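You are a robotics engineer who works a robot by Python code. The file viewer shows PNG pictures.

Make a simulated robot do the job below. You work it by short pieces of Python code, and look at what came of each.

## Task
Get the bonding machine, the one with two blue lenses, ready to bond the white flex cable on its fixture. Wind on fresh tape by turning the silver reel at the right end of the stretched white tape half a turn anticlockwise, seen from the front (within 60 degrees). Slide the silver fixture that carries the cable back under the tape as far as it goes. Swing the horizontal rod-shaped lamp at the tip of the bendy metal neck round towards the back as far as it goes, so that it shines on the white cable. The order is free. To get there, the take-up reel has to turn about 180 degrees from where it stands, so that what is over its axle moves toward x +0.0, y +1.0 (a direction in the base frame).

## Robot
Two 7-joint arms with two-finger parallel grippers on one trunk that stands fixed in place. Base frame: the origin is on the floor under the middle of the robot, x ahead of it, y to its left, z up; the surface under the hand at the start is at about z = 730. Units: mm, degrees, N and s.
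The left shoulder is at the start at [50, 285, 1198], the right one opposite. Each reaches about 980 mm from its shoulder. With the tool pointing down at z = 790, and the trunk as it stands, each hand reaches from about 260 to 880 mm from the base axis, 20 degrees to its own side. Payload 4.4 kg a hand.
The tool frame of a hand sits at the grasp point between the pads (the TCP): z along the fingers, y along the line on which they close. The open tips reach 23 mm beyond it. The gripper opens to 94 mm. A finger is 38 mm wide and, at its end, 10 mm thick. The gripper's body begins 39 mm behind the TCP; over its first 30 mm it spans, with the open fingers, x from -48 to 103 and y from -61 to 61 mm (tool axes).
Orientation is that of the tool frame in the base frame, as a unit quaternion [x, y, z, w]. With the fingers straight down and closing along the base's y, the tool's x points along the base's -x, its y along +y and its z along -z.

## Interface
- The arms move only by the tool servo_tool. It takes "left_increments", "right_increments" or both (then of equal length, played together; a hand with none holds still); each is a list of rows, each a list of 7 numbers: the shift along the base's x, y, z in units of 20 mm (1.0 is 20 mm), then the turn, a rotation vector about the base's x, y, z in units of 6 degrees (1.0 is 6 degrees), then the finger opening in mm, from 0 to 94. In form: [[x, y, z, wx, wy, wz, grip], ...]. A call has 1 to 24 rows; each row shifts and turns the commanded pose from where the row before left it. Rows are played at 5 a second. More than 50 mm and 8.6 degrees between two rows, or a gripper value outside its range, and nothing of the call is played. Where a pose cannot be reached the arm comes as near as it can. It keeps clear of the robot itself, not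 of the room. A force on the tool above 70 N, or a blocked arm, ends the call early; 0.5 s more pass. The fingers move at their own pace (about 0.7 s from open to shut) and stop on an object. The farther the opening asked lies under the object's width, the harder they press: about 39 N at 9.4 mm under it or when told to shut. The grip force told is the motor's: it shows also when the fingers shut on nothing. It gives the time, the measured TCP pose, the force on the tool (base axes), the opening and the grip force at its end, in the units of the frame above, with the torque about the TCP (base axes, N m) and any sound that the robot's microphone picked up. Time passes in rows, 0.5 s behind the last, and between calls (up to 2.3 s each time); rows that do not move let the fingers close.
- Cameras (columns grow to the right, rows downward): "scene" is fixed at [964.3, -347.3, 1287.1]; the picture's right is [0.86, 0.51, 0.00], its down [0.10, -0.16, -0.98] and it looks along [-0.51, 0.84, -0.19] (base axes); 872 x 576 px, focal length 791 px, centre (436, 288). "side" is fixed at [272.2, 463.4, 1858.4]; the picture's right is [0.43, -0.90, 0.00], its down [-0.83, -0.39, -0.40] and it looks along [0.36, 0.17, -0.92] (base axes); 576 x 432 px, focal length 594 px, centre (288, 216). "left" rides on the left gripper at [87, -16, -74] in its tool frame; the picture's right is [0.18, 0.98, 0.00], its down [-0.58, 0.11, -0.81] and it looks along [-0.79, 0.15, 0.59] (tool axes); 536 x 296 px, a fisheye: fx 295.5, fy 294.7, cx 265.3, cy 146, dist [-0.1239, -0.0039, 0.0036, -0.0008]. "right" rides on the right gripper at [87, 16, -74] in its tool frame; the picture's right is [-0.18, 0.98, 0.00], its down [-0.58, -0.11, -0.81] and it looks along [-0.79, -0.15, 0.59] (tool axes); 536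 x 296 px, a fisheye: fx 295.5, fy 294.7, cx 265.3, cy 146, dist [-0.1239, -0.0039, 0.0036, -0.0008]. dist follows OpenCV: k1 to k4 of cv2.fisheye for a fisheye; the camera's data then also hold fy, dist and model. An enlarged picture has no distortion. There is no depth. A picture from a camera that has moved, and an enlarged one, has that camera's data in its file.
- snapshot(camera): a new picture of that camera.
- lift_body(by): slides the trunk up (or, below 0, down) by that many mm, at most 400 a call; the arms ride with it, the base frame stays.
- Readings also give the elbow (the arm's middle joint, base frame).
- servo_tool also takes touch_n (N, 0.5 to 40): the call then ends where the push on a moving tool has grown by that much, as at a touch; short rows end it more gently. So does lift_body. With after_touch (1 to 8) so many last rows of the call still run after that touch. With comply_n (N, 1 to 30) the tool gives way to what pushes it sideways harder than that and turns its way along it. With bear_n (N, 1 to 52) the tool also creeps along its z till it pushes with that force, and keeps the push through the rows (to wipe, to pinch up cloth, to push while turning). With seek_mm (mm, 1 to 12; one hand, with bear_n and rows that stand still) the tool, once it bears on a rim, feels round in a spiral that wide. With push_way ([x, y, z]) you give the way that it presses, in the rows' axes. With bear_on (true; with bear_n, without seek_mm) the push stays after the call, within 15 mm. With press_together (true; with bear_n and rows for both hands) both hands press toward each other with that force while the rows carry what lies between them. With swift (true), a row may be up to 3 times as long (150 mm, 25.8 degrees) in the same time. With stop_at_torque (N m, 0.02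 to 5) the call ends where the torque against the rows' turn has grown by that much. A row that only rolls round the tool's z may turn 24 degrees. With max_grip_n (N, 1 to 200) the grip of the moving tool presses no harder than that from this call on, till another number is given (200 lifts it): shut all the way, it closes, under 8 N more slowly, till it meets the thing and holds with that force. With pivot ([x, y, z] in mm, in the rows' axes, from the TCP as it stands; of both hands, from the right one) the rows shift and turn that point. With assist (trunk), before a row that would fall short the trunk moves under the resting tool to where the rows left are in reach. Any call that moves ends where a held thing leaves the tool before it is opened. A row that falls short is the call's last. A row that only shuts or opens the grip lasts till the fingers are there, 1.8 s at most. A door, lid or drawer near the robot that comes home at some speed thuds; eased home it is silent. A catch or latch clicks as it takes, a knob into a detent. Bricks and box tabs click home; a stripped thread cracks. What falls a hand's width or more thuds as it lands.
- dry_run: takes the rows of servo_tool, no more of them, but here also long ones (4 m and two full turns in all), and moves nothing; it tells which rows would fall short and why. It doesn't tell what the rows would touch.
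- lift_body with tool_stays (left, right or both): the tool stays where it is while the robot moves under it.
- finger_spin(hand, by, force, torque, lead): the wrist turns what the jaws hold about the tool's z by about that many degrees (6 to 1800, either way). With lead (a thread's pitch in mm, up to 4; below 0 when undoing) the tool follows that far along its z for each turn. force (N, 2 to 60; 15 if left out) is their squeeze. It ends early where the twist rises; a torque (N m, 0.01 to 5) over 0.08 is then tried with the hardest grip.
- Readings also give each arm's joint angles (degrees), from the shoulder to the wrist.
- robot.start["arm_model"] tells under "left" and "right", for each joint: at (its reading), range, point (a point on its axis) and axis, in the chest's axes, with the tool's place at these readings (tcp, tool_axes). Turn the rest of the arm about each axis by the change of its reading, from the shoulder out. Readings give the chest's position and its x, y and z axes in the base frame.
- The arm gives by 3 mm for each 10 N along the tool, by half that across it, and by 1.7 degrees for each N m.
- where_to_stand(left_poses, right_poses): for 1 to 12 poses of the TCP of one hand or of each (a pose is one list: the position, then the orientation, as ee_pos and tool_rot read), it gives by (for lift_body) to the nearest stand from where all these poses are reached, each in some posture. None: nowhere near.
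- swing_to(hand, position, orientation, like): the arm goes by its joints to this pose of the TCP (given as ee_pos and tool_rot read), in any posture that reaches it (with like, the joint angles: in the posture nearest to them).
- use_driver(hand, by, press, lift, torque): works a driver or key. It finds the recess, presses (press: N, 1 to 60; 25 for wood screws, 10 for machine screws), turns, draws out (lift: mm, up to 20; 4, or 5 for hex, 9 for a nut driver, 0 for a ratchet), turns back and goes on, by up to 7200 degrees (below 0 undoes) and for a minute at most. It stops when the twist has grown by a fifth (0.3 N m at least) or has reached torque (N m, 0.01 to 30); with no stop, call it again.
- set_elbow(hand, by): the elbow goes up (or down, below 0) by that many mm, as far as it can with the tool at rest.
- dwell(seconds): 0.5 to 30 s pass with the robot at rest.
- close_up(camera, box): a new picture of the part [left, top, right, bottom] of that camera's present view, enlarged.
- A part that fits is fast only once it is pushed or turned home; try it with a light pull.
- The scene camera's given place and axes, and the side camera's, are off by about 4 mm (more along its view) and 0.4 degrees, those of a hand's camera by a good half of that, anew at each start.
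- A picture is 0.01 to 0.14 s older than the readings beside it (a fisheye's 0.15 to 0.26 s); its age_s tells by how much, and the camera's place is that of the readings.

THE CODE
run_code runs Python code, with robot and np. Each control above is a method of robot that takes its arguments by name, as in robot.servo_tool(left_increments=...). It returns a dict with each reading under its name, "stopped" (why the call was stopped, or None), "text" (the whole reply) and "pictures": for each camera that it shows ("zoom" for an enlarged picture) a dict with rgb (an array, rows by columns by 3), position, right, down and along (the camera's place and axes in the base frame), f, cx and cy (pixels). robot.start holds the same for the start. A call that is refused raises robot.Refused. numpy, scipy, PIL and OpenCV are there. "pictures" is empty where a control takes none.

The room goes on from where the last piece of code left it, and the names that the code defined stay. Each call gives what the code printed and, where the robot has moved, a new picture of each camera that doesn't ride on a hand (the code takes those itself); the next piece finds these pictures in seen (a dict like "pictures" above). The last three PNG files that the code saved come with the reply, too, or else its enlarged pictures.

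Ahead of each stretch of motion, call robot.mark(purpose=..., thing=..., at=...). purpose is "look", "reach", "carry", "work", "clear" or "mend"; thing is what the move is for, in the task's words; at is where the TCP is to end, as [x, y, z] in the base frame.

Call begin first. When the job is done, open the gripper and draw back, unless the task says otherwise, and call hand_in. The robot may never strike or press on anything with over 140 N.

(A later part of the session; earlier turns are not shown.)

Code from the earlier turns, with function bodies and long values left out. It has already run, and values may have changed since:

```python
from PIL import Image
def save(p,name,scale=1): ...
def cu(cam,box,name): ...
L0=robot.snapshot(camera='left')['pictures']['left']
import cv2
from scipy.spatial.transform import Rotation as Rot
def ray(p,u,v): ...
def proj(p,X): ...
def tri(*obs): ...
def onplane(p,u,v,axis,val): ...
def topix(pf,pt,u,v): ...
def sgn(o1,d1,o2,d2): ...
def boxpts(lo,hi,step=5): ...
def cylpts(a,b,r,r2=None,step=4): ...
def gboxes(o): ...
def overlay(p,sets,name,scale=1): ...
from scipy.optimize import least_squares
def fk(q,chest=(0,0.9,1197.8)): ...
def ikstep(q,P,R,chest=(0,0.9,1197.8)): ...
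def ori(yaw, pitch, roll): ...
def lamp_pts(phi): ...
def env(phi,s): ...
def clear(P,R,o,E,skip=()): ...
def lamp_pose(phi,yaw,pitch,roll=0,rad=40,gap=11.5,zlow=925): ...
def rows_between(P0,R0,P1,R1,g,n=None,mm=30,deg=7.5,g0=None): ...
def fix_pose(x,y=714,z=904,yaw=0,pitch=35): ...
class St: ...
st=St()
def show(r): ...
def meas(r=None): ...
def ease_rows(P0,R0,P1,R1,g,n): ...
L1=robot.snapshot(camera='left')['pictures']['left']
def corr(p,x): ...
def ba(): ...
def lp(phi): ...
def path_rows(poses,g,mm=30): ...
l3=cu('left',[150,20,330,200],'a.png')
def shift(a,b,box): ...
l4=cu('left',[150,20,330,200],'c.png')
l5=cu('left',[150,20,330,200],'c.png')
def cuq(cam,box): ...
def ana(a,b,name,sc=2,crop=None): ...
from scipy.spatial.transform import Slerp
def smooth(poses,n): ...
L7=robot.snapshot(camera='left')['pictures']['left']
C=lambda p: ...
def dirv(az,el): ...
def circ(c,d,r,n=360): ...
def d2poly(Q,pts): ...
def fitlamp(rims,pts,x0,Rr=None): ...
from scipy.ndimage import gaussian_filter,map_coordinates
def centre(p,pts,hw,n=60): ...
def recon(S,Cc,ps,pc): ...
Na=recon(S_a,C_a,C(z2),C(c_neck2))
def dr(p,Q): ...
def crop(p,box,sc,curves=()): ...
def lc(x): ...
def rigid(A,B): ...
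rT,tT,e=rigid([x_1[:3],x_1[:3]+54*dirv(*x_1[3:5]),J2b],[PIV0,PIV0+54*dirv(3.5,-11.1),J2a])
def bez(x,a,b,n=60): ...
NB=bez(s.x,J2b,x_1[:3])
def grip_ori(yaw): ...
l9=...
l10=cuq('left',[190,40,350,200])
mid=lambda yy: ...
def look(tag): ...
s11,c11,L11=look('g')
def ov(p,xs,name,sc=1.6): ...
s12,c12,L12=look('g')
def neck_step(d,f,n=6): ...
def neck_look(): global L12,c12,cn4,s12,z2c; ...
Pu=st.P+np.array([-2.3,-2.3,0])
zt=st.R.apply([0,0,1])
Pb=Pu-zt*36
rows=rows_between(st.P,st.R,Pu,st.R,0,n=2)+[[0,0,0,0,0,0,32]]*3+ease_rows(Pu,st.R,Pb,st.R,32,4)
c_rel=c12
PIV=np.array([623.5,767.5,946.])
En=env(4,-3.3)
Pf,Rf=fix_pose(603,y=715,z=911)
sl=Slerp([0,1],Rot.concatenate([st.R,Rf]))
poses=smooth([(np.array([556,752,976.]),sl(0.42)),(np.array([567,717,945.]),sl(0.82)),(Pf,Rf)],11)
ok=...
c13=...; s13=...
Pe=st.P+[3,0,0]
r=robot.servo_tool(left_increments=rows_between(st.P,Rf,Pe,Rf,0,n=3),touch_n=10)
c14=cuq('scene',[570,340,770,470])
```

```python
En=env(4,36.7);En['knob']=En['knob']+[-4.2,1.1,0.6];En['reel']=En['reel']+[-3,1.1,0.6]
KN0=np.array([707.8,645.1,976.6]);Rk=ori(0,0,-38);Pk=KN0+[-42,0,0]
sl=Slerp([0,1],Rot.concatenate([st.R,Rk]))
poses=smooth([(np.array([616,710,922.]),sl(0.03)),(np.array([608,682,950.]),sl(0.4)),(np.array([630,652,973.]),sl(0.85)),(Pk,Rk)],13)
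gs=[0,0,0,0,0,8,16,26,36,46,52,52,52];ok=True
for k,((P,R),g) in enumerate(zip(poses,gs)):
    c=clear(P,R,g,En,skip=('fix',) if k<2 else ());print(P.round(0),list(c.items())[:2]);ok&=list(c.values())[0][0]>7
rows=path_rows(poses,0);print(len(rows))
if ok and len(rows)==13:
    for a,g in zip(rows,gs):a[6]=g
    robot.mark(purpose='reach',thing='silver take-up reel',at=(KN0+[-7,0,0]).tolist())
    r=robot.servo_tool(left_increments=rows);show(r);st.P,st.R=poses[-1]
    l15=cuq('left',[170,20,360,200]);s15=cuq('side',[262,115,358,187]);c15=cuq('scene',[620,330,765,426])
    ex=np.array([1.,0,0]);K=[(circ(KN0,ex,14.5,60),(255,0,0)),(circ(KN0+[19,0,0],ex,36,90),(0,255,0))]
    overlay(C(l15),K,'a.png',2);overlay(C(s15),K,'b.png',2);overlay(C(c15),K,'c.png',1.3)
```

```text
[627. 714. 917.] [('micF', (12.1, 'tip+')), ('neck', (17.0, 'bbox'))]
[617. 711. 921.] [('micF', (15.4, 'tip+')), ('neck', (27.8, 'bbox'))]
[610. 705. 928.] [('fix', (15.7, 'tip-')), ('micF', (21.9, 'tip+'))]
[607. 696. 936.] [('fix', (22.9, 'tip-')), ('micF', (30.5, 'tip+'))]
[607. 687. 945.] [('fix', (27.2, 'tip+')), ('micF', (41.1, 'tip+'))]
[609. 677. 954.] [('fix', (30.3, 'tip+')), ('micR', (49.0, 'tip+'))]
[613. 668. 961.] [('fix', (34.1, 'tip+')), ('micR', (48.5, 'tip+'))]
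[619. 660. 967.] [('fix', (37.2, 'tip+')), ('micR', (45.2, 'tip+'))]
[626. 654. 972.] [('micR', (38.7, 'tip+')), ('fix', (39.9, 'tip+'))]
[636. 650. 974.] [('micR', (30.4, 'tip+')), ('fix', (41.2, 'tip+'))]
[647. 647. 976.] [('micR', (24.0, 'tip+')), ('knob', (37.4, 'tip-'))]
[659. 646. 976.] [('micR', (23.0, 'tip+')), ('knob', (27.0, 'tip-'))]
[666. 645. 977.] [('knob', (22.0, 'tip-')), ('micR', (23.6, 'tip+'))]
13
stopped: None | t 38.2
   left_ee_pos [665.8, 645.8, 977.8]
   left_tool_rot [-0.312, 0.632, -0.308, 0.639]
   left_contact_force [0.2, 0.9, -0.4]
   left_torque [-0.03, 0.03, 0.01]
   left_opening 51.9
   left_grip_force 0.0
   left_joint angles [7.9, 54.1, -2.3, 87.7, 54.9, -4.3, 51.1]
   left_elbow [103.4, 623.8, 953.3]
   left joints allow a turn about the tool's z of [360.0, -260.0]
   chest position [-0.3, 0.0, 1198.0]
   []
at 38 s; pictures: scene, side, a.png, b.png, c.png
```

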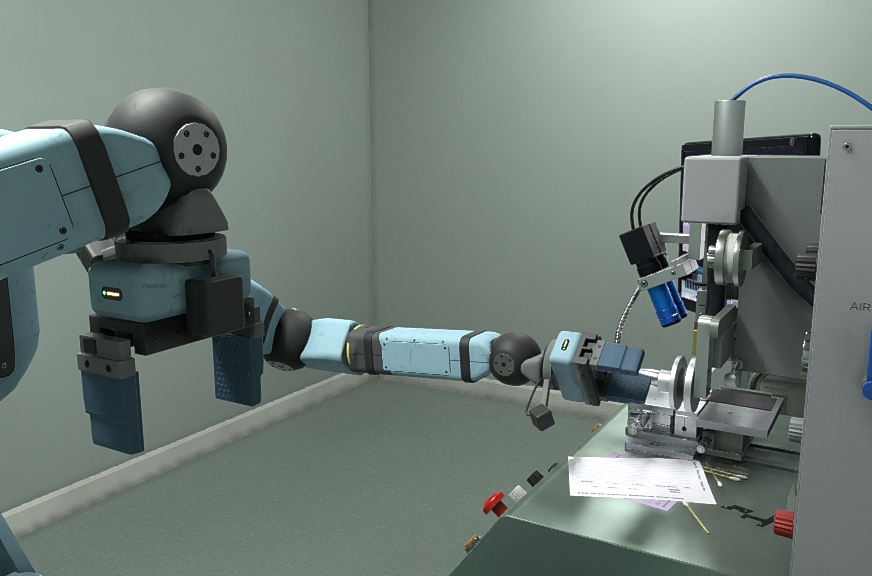

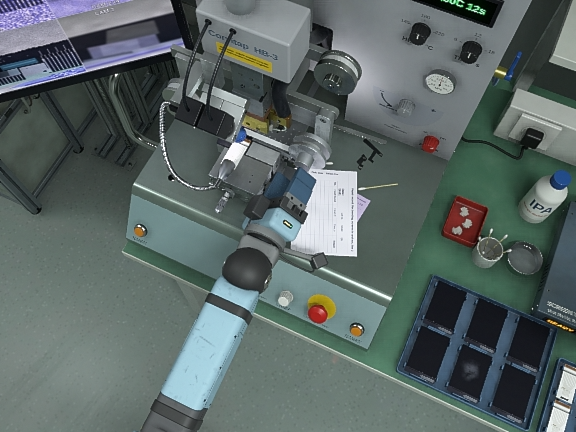

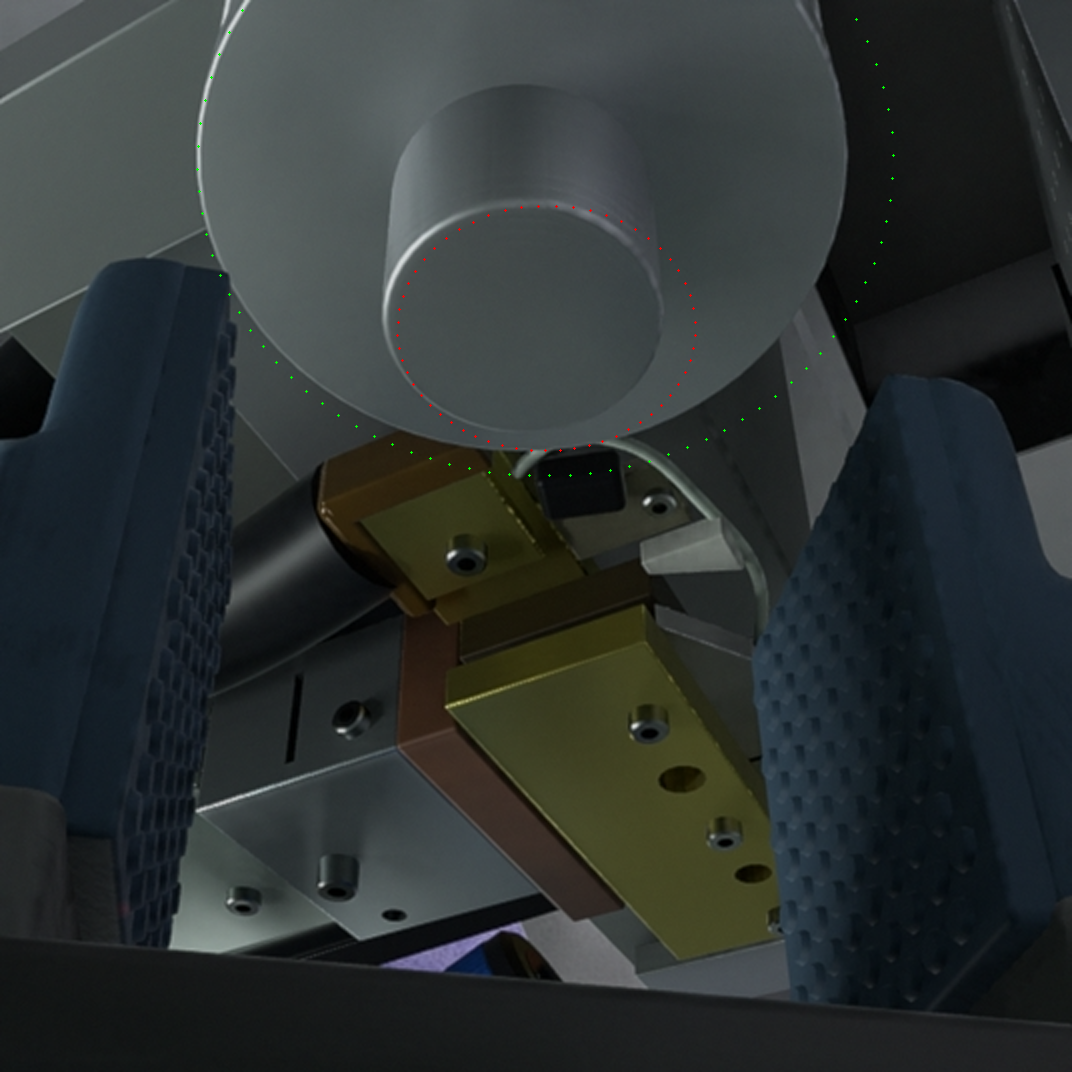

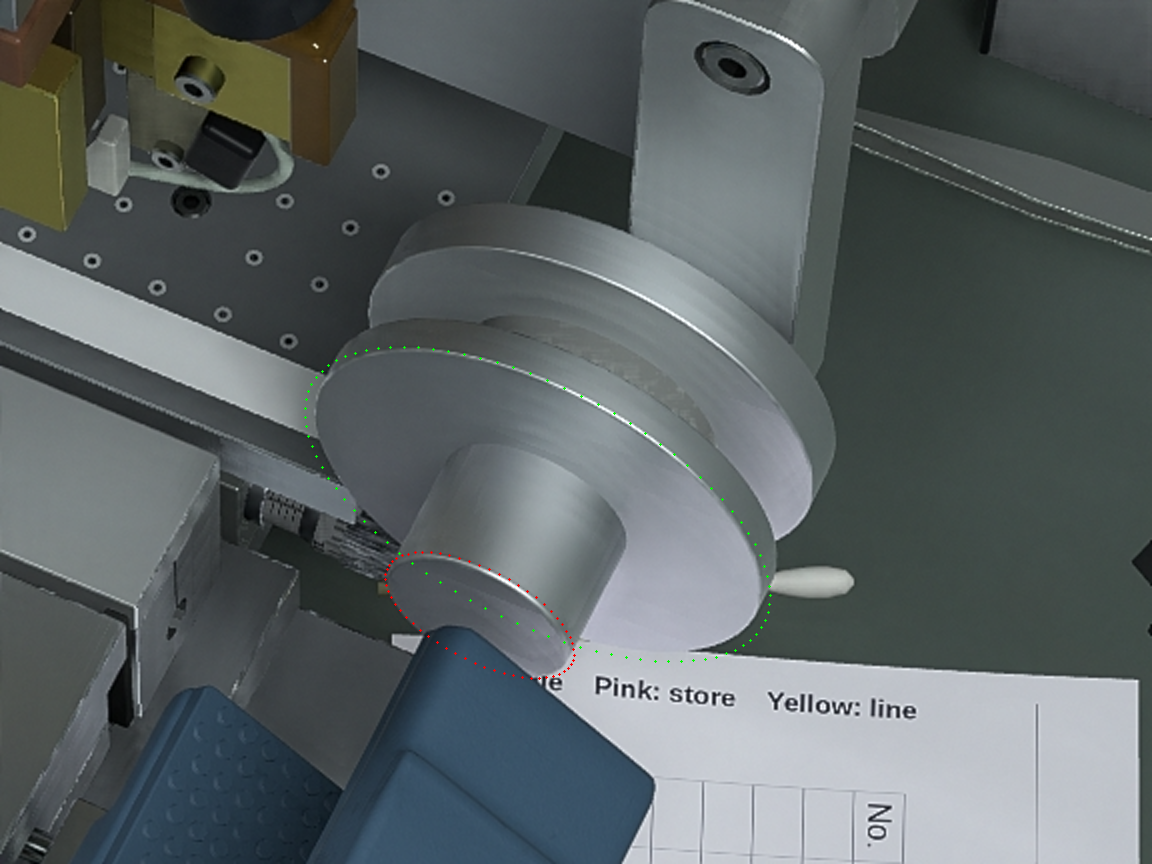

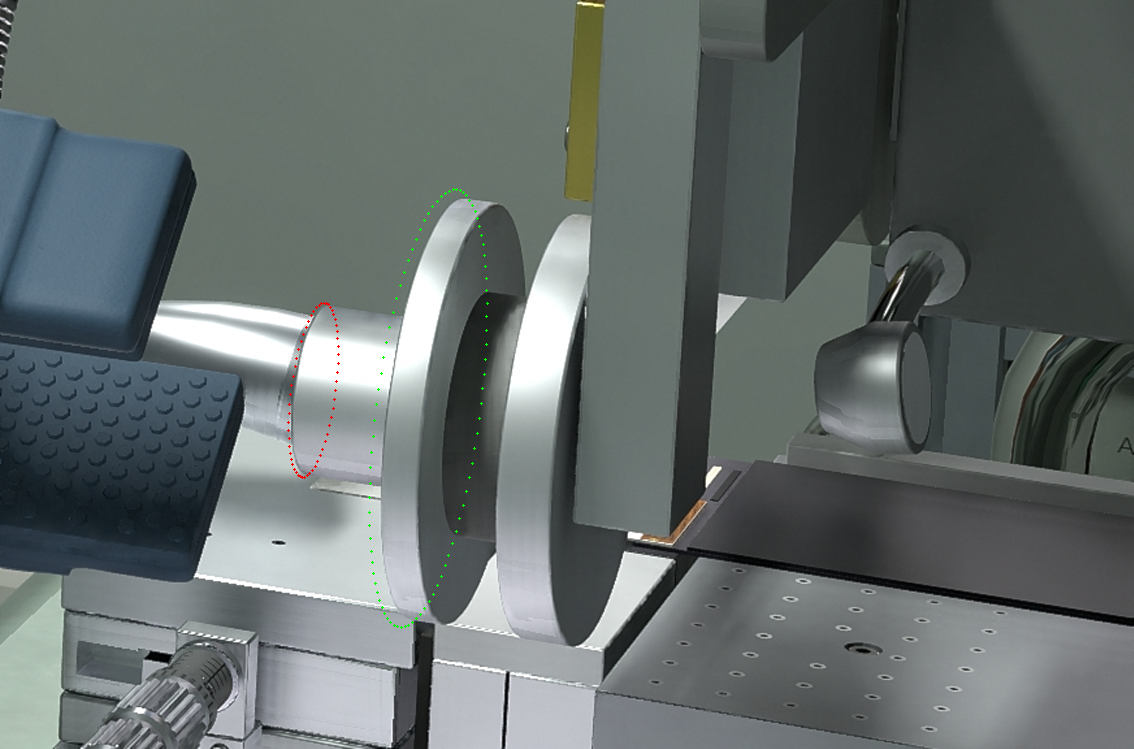

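```python
ax=np.mean([[p['R'].inv().apply(np.array(p[k])) for k in('right','down','along')] for p in(L0,L1,l3,l4,l5,L7,l9,l10,L11,l15)],0)
U,_,Vt=np.linalg.svd(ax);ax=U@Vt;print(ax.round(4))
def toolcam(p,x):
    r=Rot.from_rotvec(np.radians(x[3:6]));q=dict(p);q['position']=np.array([87,-16,-74.])+x[:3]
    for k,a in zip(('right','down','along'),ax):q[k]=r.apply(a)
    return q
kn=np.array([(383,315),(400,262),(450,217),(530,199),(600,217),(645,260),(663,315),(645,372),(590,417),(520,431),(450,413),(400,368)])/2
fl=np.array([(243,0),(210,70),(196,150),(210,240),(260,330),(340,400),(430,437),(520,450),(610,438),(700,403),(780,340),(830,255),(847,155),(835,70),(805,5)])/2
ez=np.array([0,0,1.])
def circz(c,r):
    a=np.linspace(0,2*np.pi,361);return c+r*np.stack([np.cos(a),np.sin(a),0*a],1)
def res(x):
    c=toolcam(l15,x);c10_=toolcam(l10,x)
    r=[x[:6]/[1.6,1.6,1.6,.2,.2,.2]]
    r.append(d2poly(proj(c,circz(x[6:9],x[9])),kn));r.append(d2poly(proj(c,circz(x[6:9]+ez*x[10],x[11])),fl))
    for cc,X,uv in((c,(18.5,-26,22.5),(229,277)),(c,(18.5,26,22.5),(890,377)),(c10_,(18.5,-10.9,22.5),(357,160)),(c10_,(18.5,10.9,22.5),(720,218)),(c,(-18.5,26,22.5),(757,650))):
        r.append((proj(cc,X)[0]-np.array(uv)/2)/4)
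    r.append([(x[11]-34.2)/0.3,(x[9]-13.9)/0.3,(x[10]-21)/1,(x[8]-42.3)/1.2])
    return np.concatenate(r)
s=least_squares(res,np.r_[np.zeros(6),0,0,42,14,21,34]);print(s.x.round(2),np.abs(s.fun).max().round(2),s.fun[-14:].round(1))
P,R=meas();print('knob by measured pose',R.apply(s.x[6:9])+P,'by commanded',st.R.apply(s.x[6:9])+st.P,np.degrees((R*st.R.inv()).as_rotvec()))
XM=s.x.copy()
# fixed cameras: finger corners relative to prediction
for nm,p in(('side',s15),('scene',c15)):
    print(nm,(proj(C(p),R.apply([[-19,-36,23],[19,-36,23],[19,-26,23],[-19,26,23],[19,26,23]])+P)*(2 if nm=='side' else 1.3)).round(0).tolist())
```

```text
[[ 0.184   0.9829 -0.    ]
 [-0.5814  0.1088 -0.8063]
 [-0.7926  0.1484  0.5915]]
[ 1.4  -0.08  1.8  -0.21  0.05  0.06  1.44 -0.91 44.35 13.57 19.78 33.96] 2.0 [ 1.2 -0.5 -1.1 -0.7  2.   0.1 -1.5 -0.7 -1.3  0.9 -0.8 -1.1 -1.2  1.7]
knob by measured pose [710.15976052 644.51970811 977.91192364] by commanded [710.14552921 643.40171574 976.42709174] [-0.00669162 -0.3677238   0.53997103]
side [[468.0, 601.0], [666.0, 764.0], [623.0, 773.0], [215.0, 664.0], [407.0, 818.0]]
scene [[199.0, 140.0], [141.0, 323.0], [150.0, 360.0], [250.0, 366.0], [195.0, 546.0]]
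at 38 s; pictures: none, as the robot has not moved
```

```python
sup0=cuq('side',[140,60,236,132])
Pk2=np.array([702.5,643.9,976.3])
rows=ease_rows(st.P,st.R,Pk2,Rk,52,6)
for a,g in zip(rows,[52,52,48,44,40,40]):a[6]=g
rows+=[[0,0,0,0,0,0,0]]*2
robot.mark(purpose='reach',thing='silver take-up reel',at=Pk2.tolist())
r=robot.servo_tool(left_increments=rows,max_grip_n=30);show(r);st.P=Pk2
turn=[5,9]+[152/14]*14+[9,5];print(sum(turn))
trows=[[0,0,0,-a/6,0,0,0] for a in turn]
print(robot.dry_run(left_increments=trows)['text'])
for ro in range(-38,150,20): print(ro,list(clear(Pk2,ori(0,0,ro),28,En,skip=('knob','reel','tape')).items())[:3])
l16=cuq('left',[170,20,360,200]);save(l16,'a.png',1.5);s16=cuq('side',[262,115,358,187]);save(s16,'b.png',1.5);c16=cuq('scene',[620,330,765,426]);save(c16,'c.png')
```

```text
stopped: None | t 40.7
   left_ee_pos [702.2, 644.2, 976.4]
   left_tool_rot [-0.309, 0.634, -0.31, 0.638]
   left_contact_force [-0.8, -0.1, 0.4]
   left_mean force [-0.57, -0.28, 0.34]
   left_torque [0.0, -0.22, -0.2]
   left_opening 27.7
   left_grip_force 27.3
   left_joint angles [17.0, 55.0, -12.0, 81.6, 56.8, -2.1, 51.1]
   left_elbow [138.6, 629.3, 971.7]
   left joints allow a turn about the tool's z of [360.0, -260.0]
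   chest position [-0.4, 0.0, 1198.0]
   []
180.0
every row is in reach
-38 [('micR', (15.0, 'rail')), ('head', (26.6, 'tip+')), ('fix', (28.5, 'rail'))]
-18 [('micR', (14.2, 'rail')), ('fix', (22.5, 'body')), ('head', (32.4, 'tip+'))]
2 [('micR', (16.4, 'rail')), ('head', (27.1, 'tip-')), ('fix', (32.6, 'body'))]
22 [('micR', (14.0, 'rail')), ('head', (20.6, 'tip-')), ('fix', (31.1, 'bbox'))]
42 [('micR', (16.1, 'rail')), ('head', (19.2, 'tip-')), ('fix', (34.3, 'bbox'))]
62 [('micR', (22.1, 'bbox')), ('head', (24.0, 'tip-')), ('fix', (31.2, 'bbox'))]
82 [('micR', (22.6, 'bbox')), ('head', (24.4, 'tip-')), ('fix', (36.3, 'body'))]
102 [('head', (19.8, 'tip-')), ('micR', (22.2, 'bbox')), ('fix', (22.9, 'body'))]
122 [('micR', (18.9, 'rail')), ('head', (19.9, 'tip-')), ('lens', (20.4, 'cam'))]
142 [('micR', (15.0, 'rail')), ('head', (26.6, 'tip-')), ('fix', (28.5, 'rail'))]
at 41 s; pictures: scene, side, a.png, b.png, c.png
```

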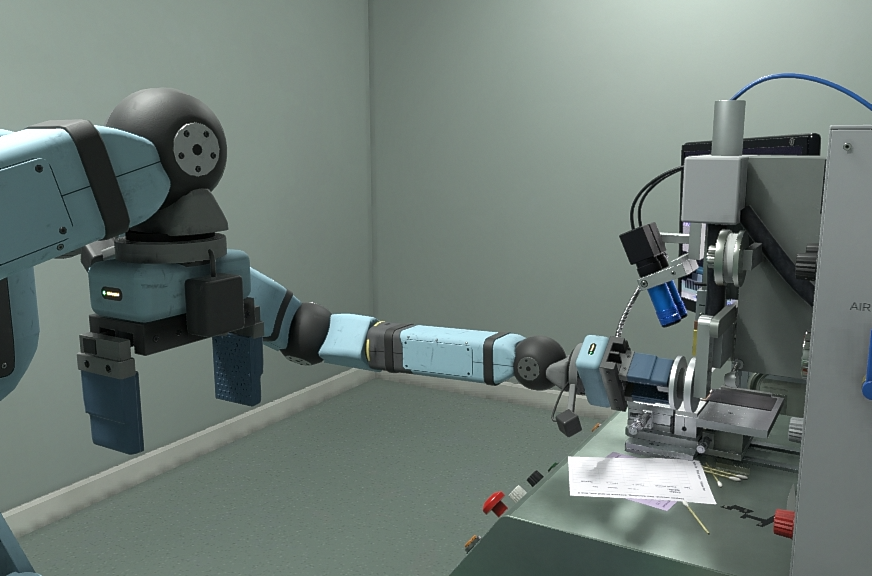

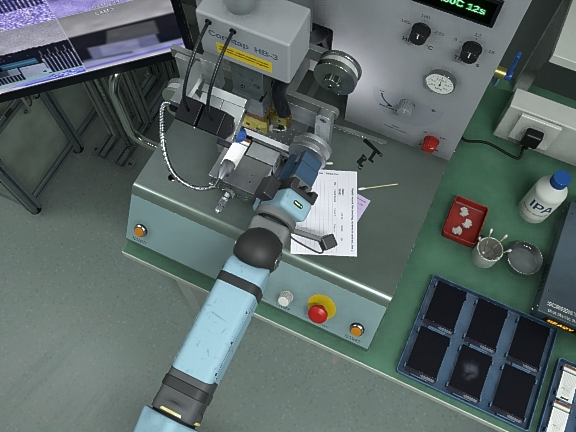

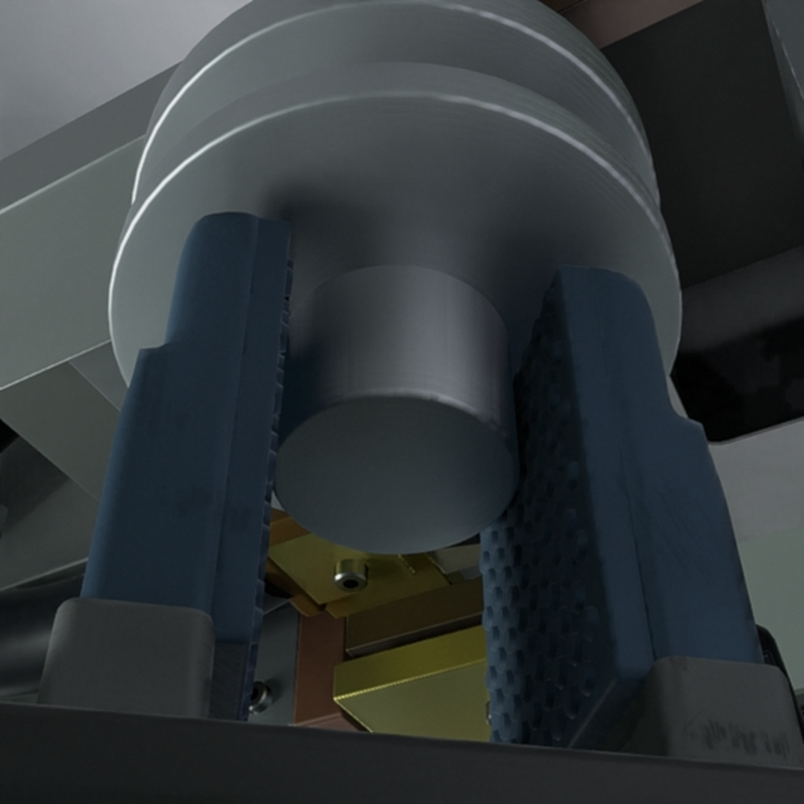

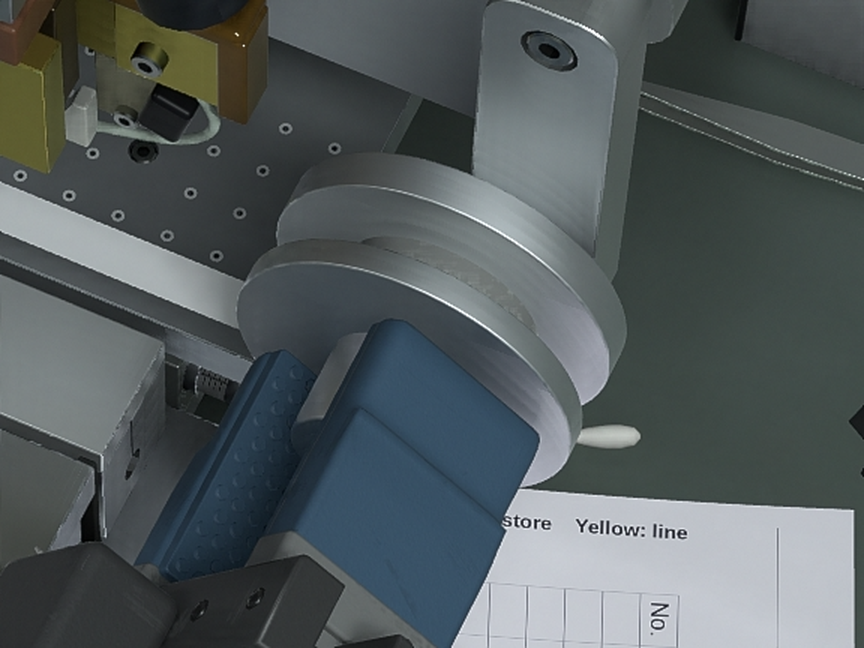

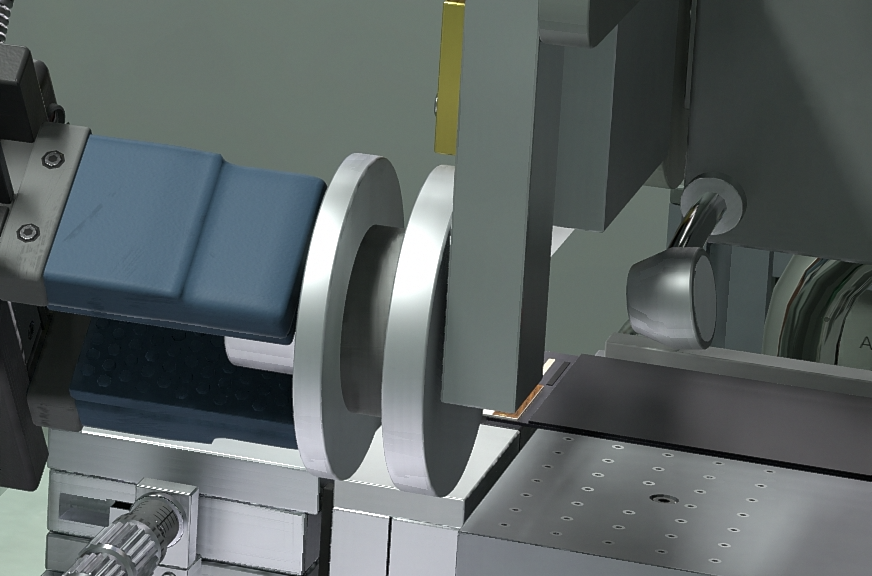

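```python
k0=cuq('left',[225,70,305,150]);f0=cuq('left',[215,10,315,80])
robot.mark(purpose='work',thing='silver take-up reel',at=Pk2.tolist())
Rbefore=meas()[1]
r=robot.servo_tool(left_increments=trows,stop_at_torque=1.0);show(r)
print('turned',np.degrees((meas()[1]*Rbefore.inv()).as_rotvec()))
st.R=ori(0,0,142) if not r['stopped'] else meas()[1]
k1=cuq('left',[225,70,305,150]);f1=cuq('left',[215,10,315,80]);s17=cuq('side',[262,115,358,187]);c17=cuq('scene',[620,330,765,426]);sup1=cuq('side',[140,60,236,132])
def hp(p,g=12,s0=1.2,s1=8):
    a=cv2.cvtColor(p['rgb'],cv2.COLOR_RGB2GRAY).astype(float);return np.clip(128+g*(gaussian_filter(a,s0)-gaussian_filter(a,s1)),0,255).astype(np.uint8)
Image.fromarray(np.vstack([np.hstack([hp(k0,30),hp(k1,30)]),np.hstack([hp(f0,30),hp(f1,30)])])).save('a.png')
Image.fromarray(np.hstack([crop(s,(220,130,400,260),4) for s in(s16,s17)])).save('b.png')
Image.fromarray(np.hstack([crop(s,(280,140,500,510),2.5) for s in(c16,c17)])).save('c.png')
```

```text
stopped: None | t 44.8
   left_ee_pos [702.1, 645.8, 977.6]
   left_tool_rot [0.637, 0.309, 0.634, 0.311]
   left_contact_force [3.4, 3.3, 3.6]
   left_torque [-0.01, -0.01, -0.09]
   left_opening 27.4
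   left_grip_force 26.7
   left_joint angles [28.7, 13.0, 38.2, 81.5, 59.3, -47.3, 172.3]
   left_elbow [261.5, 393.1, 848.4]
   left joints allow a turn about the tool's z of [360.0, -80.0]
   chest position [-0.7, 0.2, 1197.7]
   []
turned [179.89060246  -0.28703336   0.28109846]
at 45 s; pictures: scene, side, a.png, b.png, c.png
```

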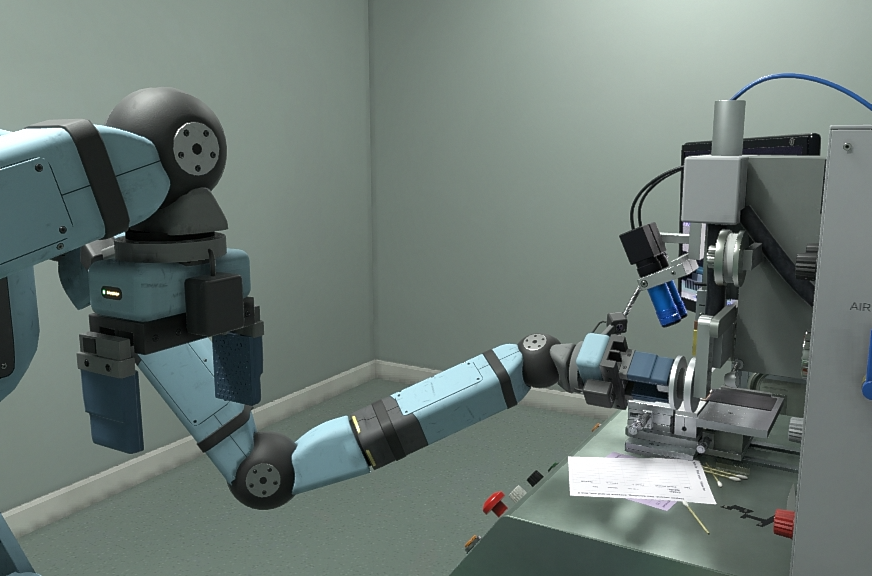

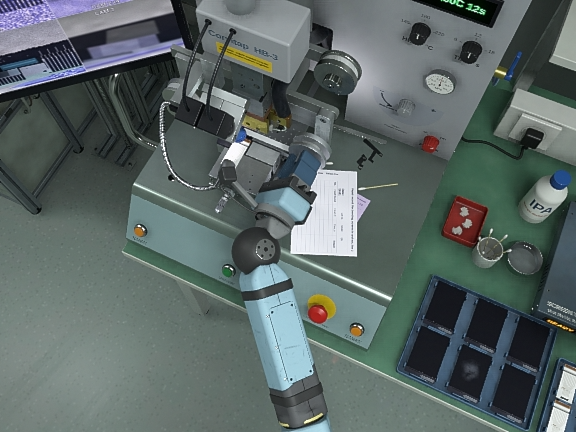

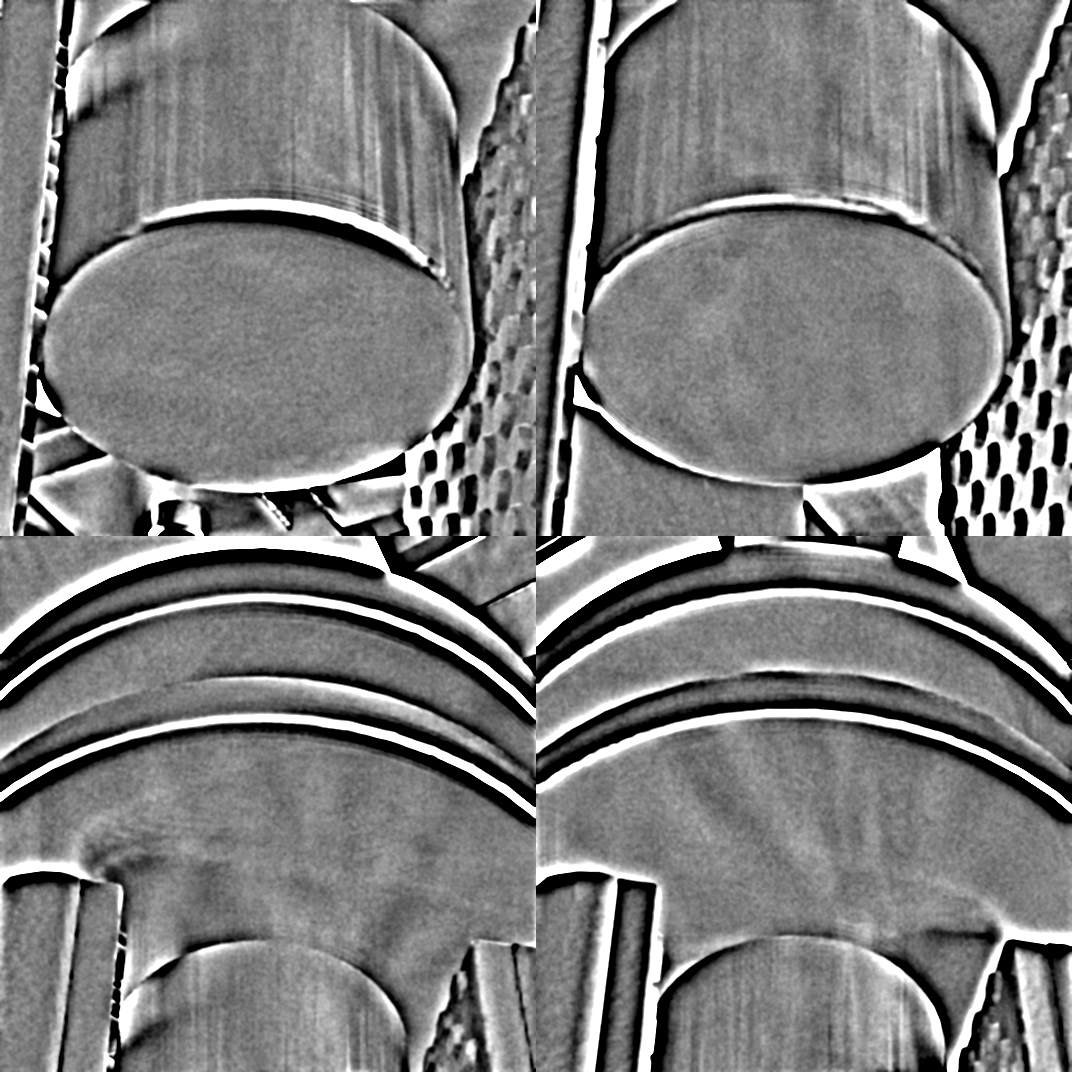

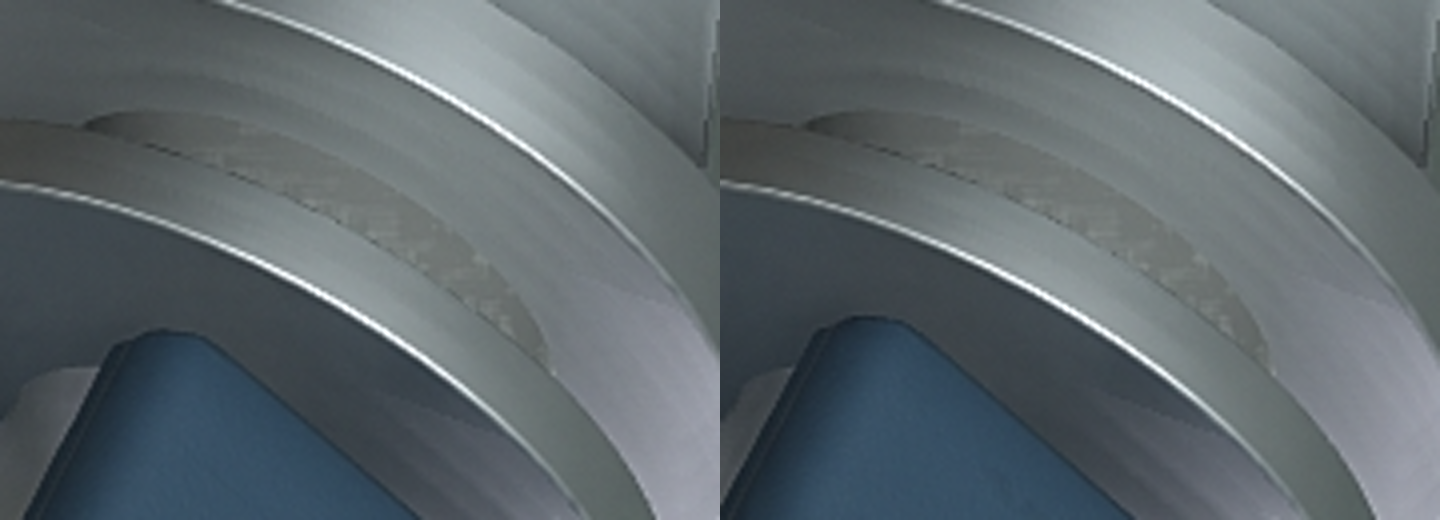

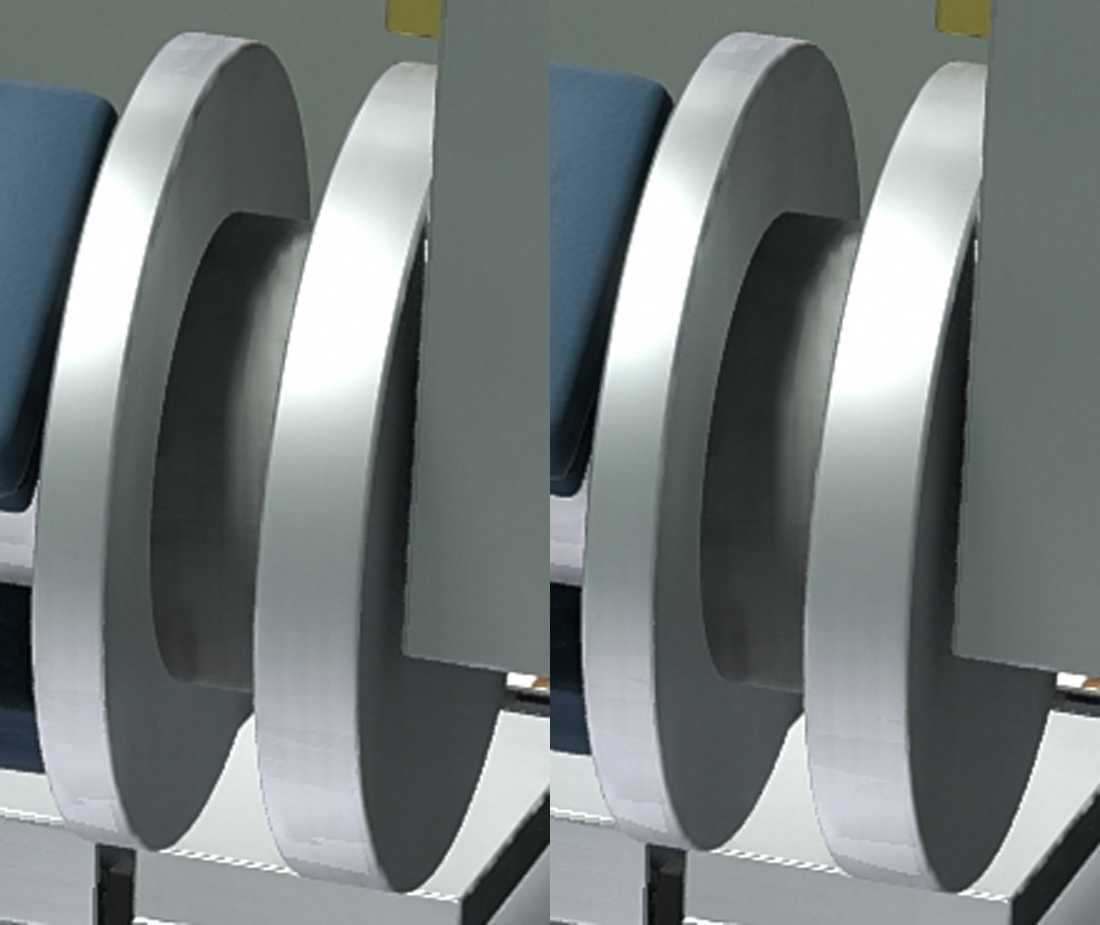

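```python
def prof(p):
    a=cv2.cvtColor(p['rgb'],cv2.COLOR_RGB2GRAY).astype(float);a=np.log(a+5)[60:170];return gaussian_filter(a,(4,1))-gaussian_filter(a,(4,6))
A,B=prof(k0),prof(k1);cc=[(round(float(np.corrcoef(A[:,150:390].ravel(),B[:,150+d:390+d].ravel())[0,1]),2),d) for d in range(-50,51)];print(sorted(cc)[::-1][:5],'(3.6 px per degree)')
Pa=Pk2+[-35,0,0];Pb=np.array([560,640,1010.]);Rb=ori(0,0,125)
rows=[[0,0,0,0,0,0,56]]*3+[[-7/20,0,0,0,0,0,56],[-12/20,0,0,0,0,0,56],[-16/20,0,0,0,0,0,56]]
tail=rows_between(Pa,st.R,Pb,Rb,56,n=1)[0]
for f,g in zip((0.15,0.18,0.2,0.2,0.17,0.1),(56,60,70,80,90,90)):rows.append([v*f for v in tail[:6]]+[g])
P,R=st.P.copy(),st.R;ok=True
for a in rows:
    P=P+np.array(a[:3])*20;R=Rot.from_rotvec(np.radians(np.array(a[3:6])*6))*R;c=clear(P,R,a[6],En,skip=('reel',));print(P.round(0),list(c.items())[:2]);ok&=list(c.values())[0][0]>7
t=robot.dry_run(left_increments=rows)['text'];print(t)
if ok and 'every row' in t and sorted(cc)[-1][0]>0.4:
    robot.mark(purpose='clear',thing='silver take-up reel',at=Pb.tolist())
    r=robot.servo_tool(left_increments=rows);show(r);st.P,st.R=Pb,Rb
    sF=cuq('side',[180,140,276,212]);cF=cuq('scene',[570,340,770,470]);cF2=cuq('scene',[565,345,710,441]);c18=cuq('scene',[620,330,765,426])
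    print('fixture shift',shift(c14,cF,(560,290,800,400)),'lamp shift',shift(c_rel,cF2,(330,120,540,200)))
    save(cuq('side',[140,80,360,245]),'a.png',2);save(cF,'b.png')
    Image.fromarray(np.hstack([cv2.resize(hp(s,25,0.7,4)[140:510,280:500],None,fx=2.2,fy=2.2) for s in(c16,c17,c18)])).save('c.png')
```

```text
[(0.4, 9), (0.38, 8), (0.37, 10), (0.32, 7), (0.3, -13)] (3.6 px per degree)
[702. 644. 976.] [('knob', (12.5, 'tip-')), ('tape', (14.5, 'tip-'))]
[702. 644. 976.] [('knob', (12.5, 'tip-')), ('tape', (14.5, 'tip-'))]
[702. 644. 976.] [('knob', (12.5, 'tip-')), ('tape', (14.5, 'tip-'))]
[696. 644. 976.] [('knob', (12.5, 'tip-')), ('micR', (19.3, 'fing-'))]
[684. 644. 976.] [('knob', (12.6, 'tip-')), ('micR', (19.3, 'fing-'))]
[668. 644. 976.] [('knob', (21.4, 'tip-')), ('micR', (21.7, 'tip-'))]
[651. 643. 981.] [('micR', (27.7, 'tip-')), ('knob', (34.4, 'tip-'))]
[632. 643. 987.] [('micR', (39.5, 'tip-')), ('fix', (51.2, 'tip-'))]
[611. 642. 994.] [('fix', (53.5, 'tip-')), ('micR', (56.7, 'tip-'))]
[ 589.  641. 1001.] [('fix', (62.7, 'tip-')), ('micR', (73.9, 'tip-'))]
[ 571.  640. 1007.] [('fix', (74.7, 'tip-')), ('lamp', (83.9, 'tip-'))]
[ 560.  640. 1010.] [('fix', (84.9, 'tip-')), ('neck', (90.7, 'tip-'))]
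every row is in reach
at 45 s; pictures: scene, side
```

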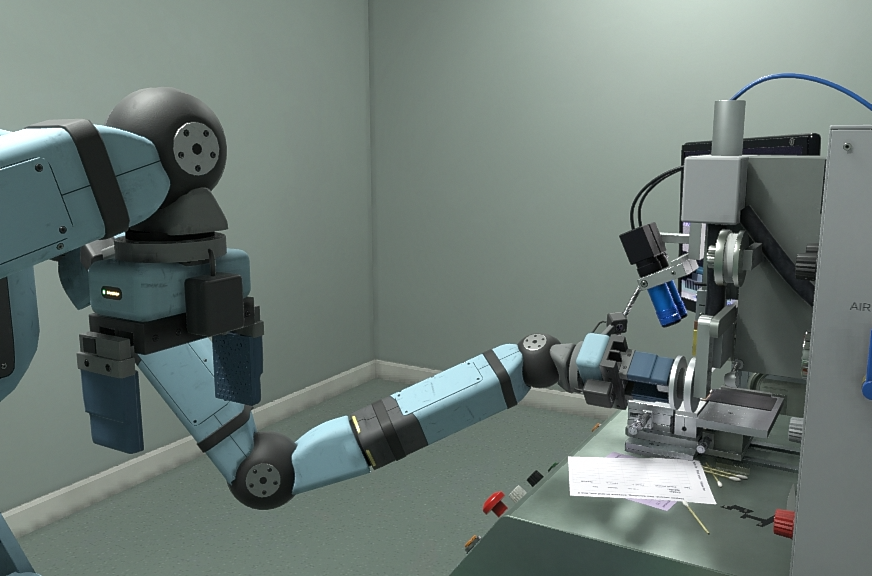

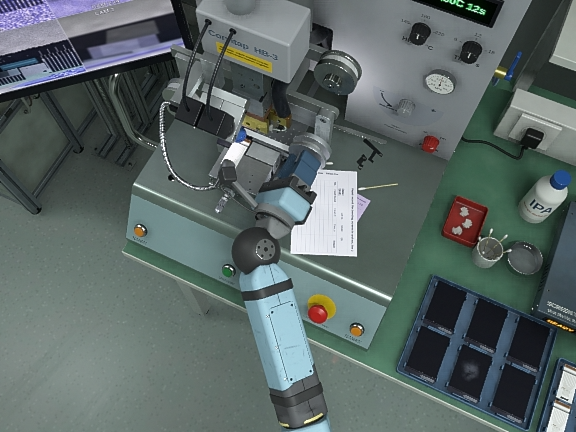

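```python
def dif(a,b,box,sc,g=14):
    A=cv2.cvtColor(a['rgb'],cv2.COLOR_RGB2GRAY).astype(float);B=cv2.cvtColor(b['rgb'],cv2.COLOR_RGB2GRAY).astype(float);D=A-B;D=gaussian_filter(D,0.8)-gaussian_filter(D,6)
    return cv2.resize(np.clip(128+g*D,0,255).astype(np.uint8)[box[1]:box[3],box[0]:box[2]],None,fx=sc,fy=sc)
Image.fromarray(np.hstack([dif(c15,c16,(280,140,520,510),2.4,30),dif(c16,c17,(280,140,520,510),2.4,30)])).save('a.png')
Image.fromarray(np.hstack([dif(s15,s16,(140,80,430,300),2.5,30),dif(s16,s17,(140,80,430,300),2.5,30)])).save('b.png')
# unwrap the knob's side in both hand pictures
def unwrap(p,rim):
    c=toolcam(p,XM)
    s=least_squares(lambda x:np.r_[d2poly(proj(c,circz(x,13.6)),rim),(x[2]-7.5)*3],[0,0,7.5]);print(s.x.round(2))
    an=np.radians(np.arange(-70,50,0.25));zz=np.linspace(3,17,80)
    X=np.stack([s.x[0]+13.6*np.cos(an)[None]+0*zz[:,None],s.x[1]+13.6*np.sin(an)[None]+0*zz[:,None],s.x[2]+zz[:,None]+0*an[None]],-1)
    uv=proj(c,X.reshape(-1,3));g=np.log(cv2.cvtColor(p['rgb'],cv2.COLOR_RGB2GRAY).astype(float)+5)
    V=map_coordinates(g,[uv[:,1],uv[:,0]],order=1,mode='nearest').reshape(X.shape[:2]);V=gaussian_filter(V,(3,1))-gaussian_filter(V,(3,5))
    return V/np.sqrt(gaussian_filter(V**2,(30,25)))
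U0=unwrap(k0,[(43,345),(75,270),(150,220),(255,203),(370,220),(445,270),(472,345),(440,425),(360,477),(255,492),(140,472),(70,415)])
U1=unwrap(k1,np.array([(582,345),(610,267),(690,213),(790,197),(900,212),(980,268),(1007,345),(975,420),(895,470),(790,485),(680,466),(610,412)])-(536,0))
cc=[(round(float(np.corrcoef(U0[:,100:380].ravel(),U1[:,100+d:380+d].ravel())[0,1]),2),d/4) for d in range(-100,101)];print(sorted(cc)[::-1][:10])
Image.fromarray(cv2.resize(np.clip(128+45*np.vstack([U0,U1]),0,255).astype(np.uint8),None,fx=3,fy=3)).save('c.png')
```

```text
[-0.65  0.1   5.89]
[-1.04  0.19  6.75]
[(0.25, 2.5), (0.23, 2.25), (0.22, 2.75), (0.21, 18.5), (0.21, 18.25), (0.2, 18.0), (0.19, 2.0), (0.18, 18.75), (0.18, -21.25), (0.17, 17.75)]
at 45 s; pictures: a.png, b.png, c.png
```

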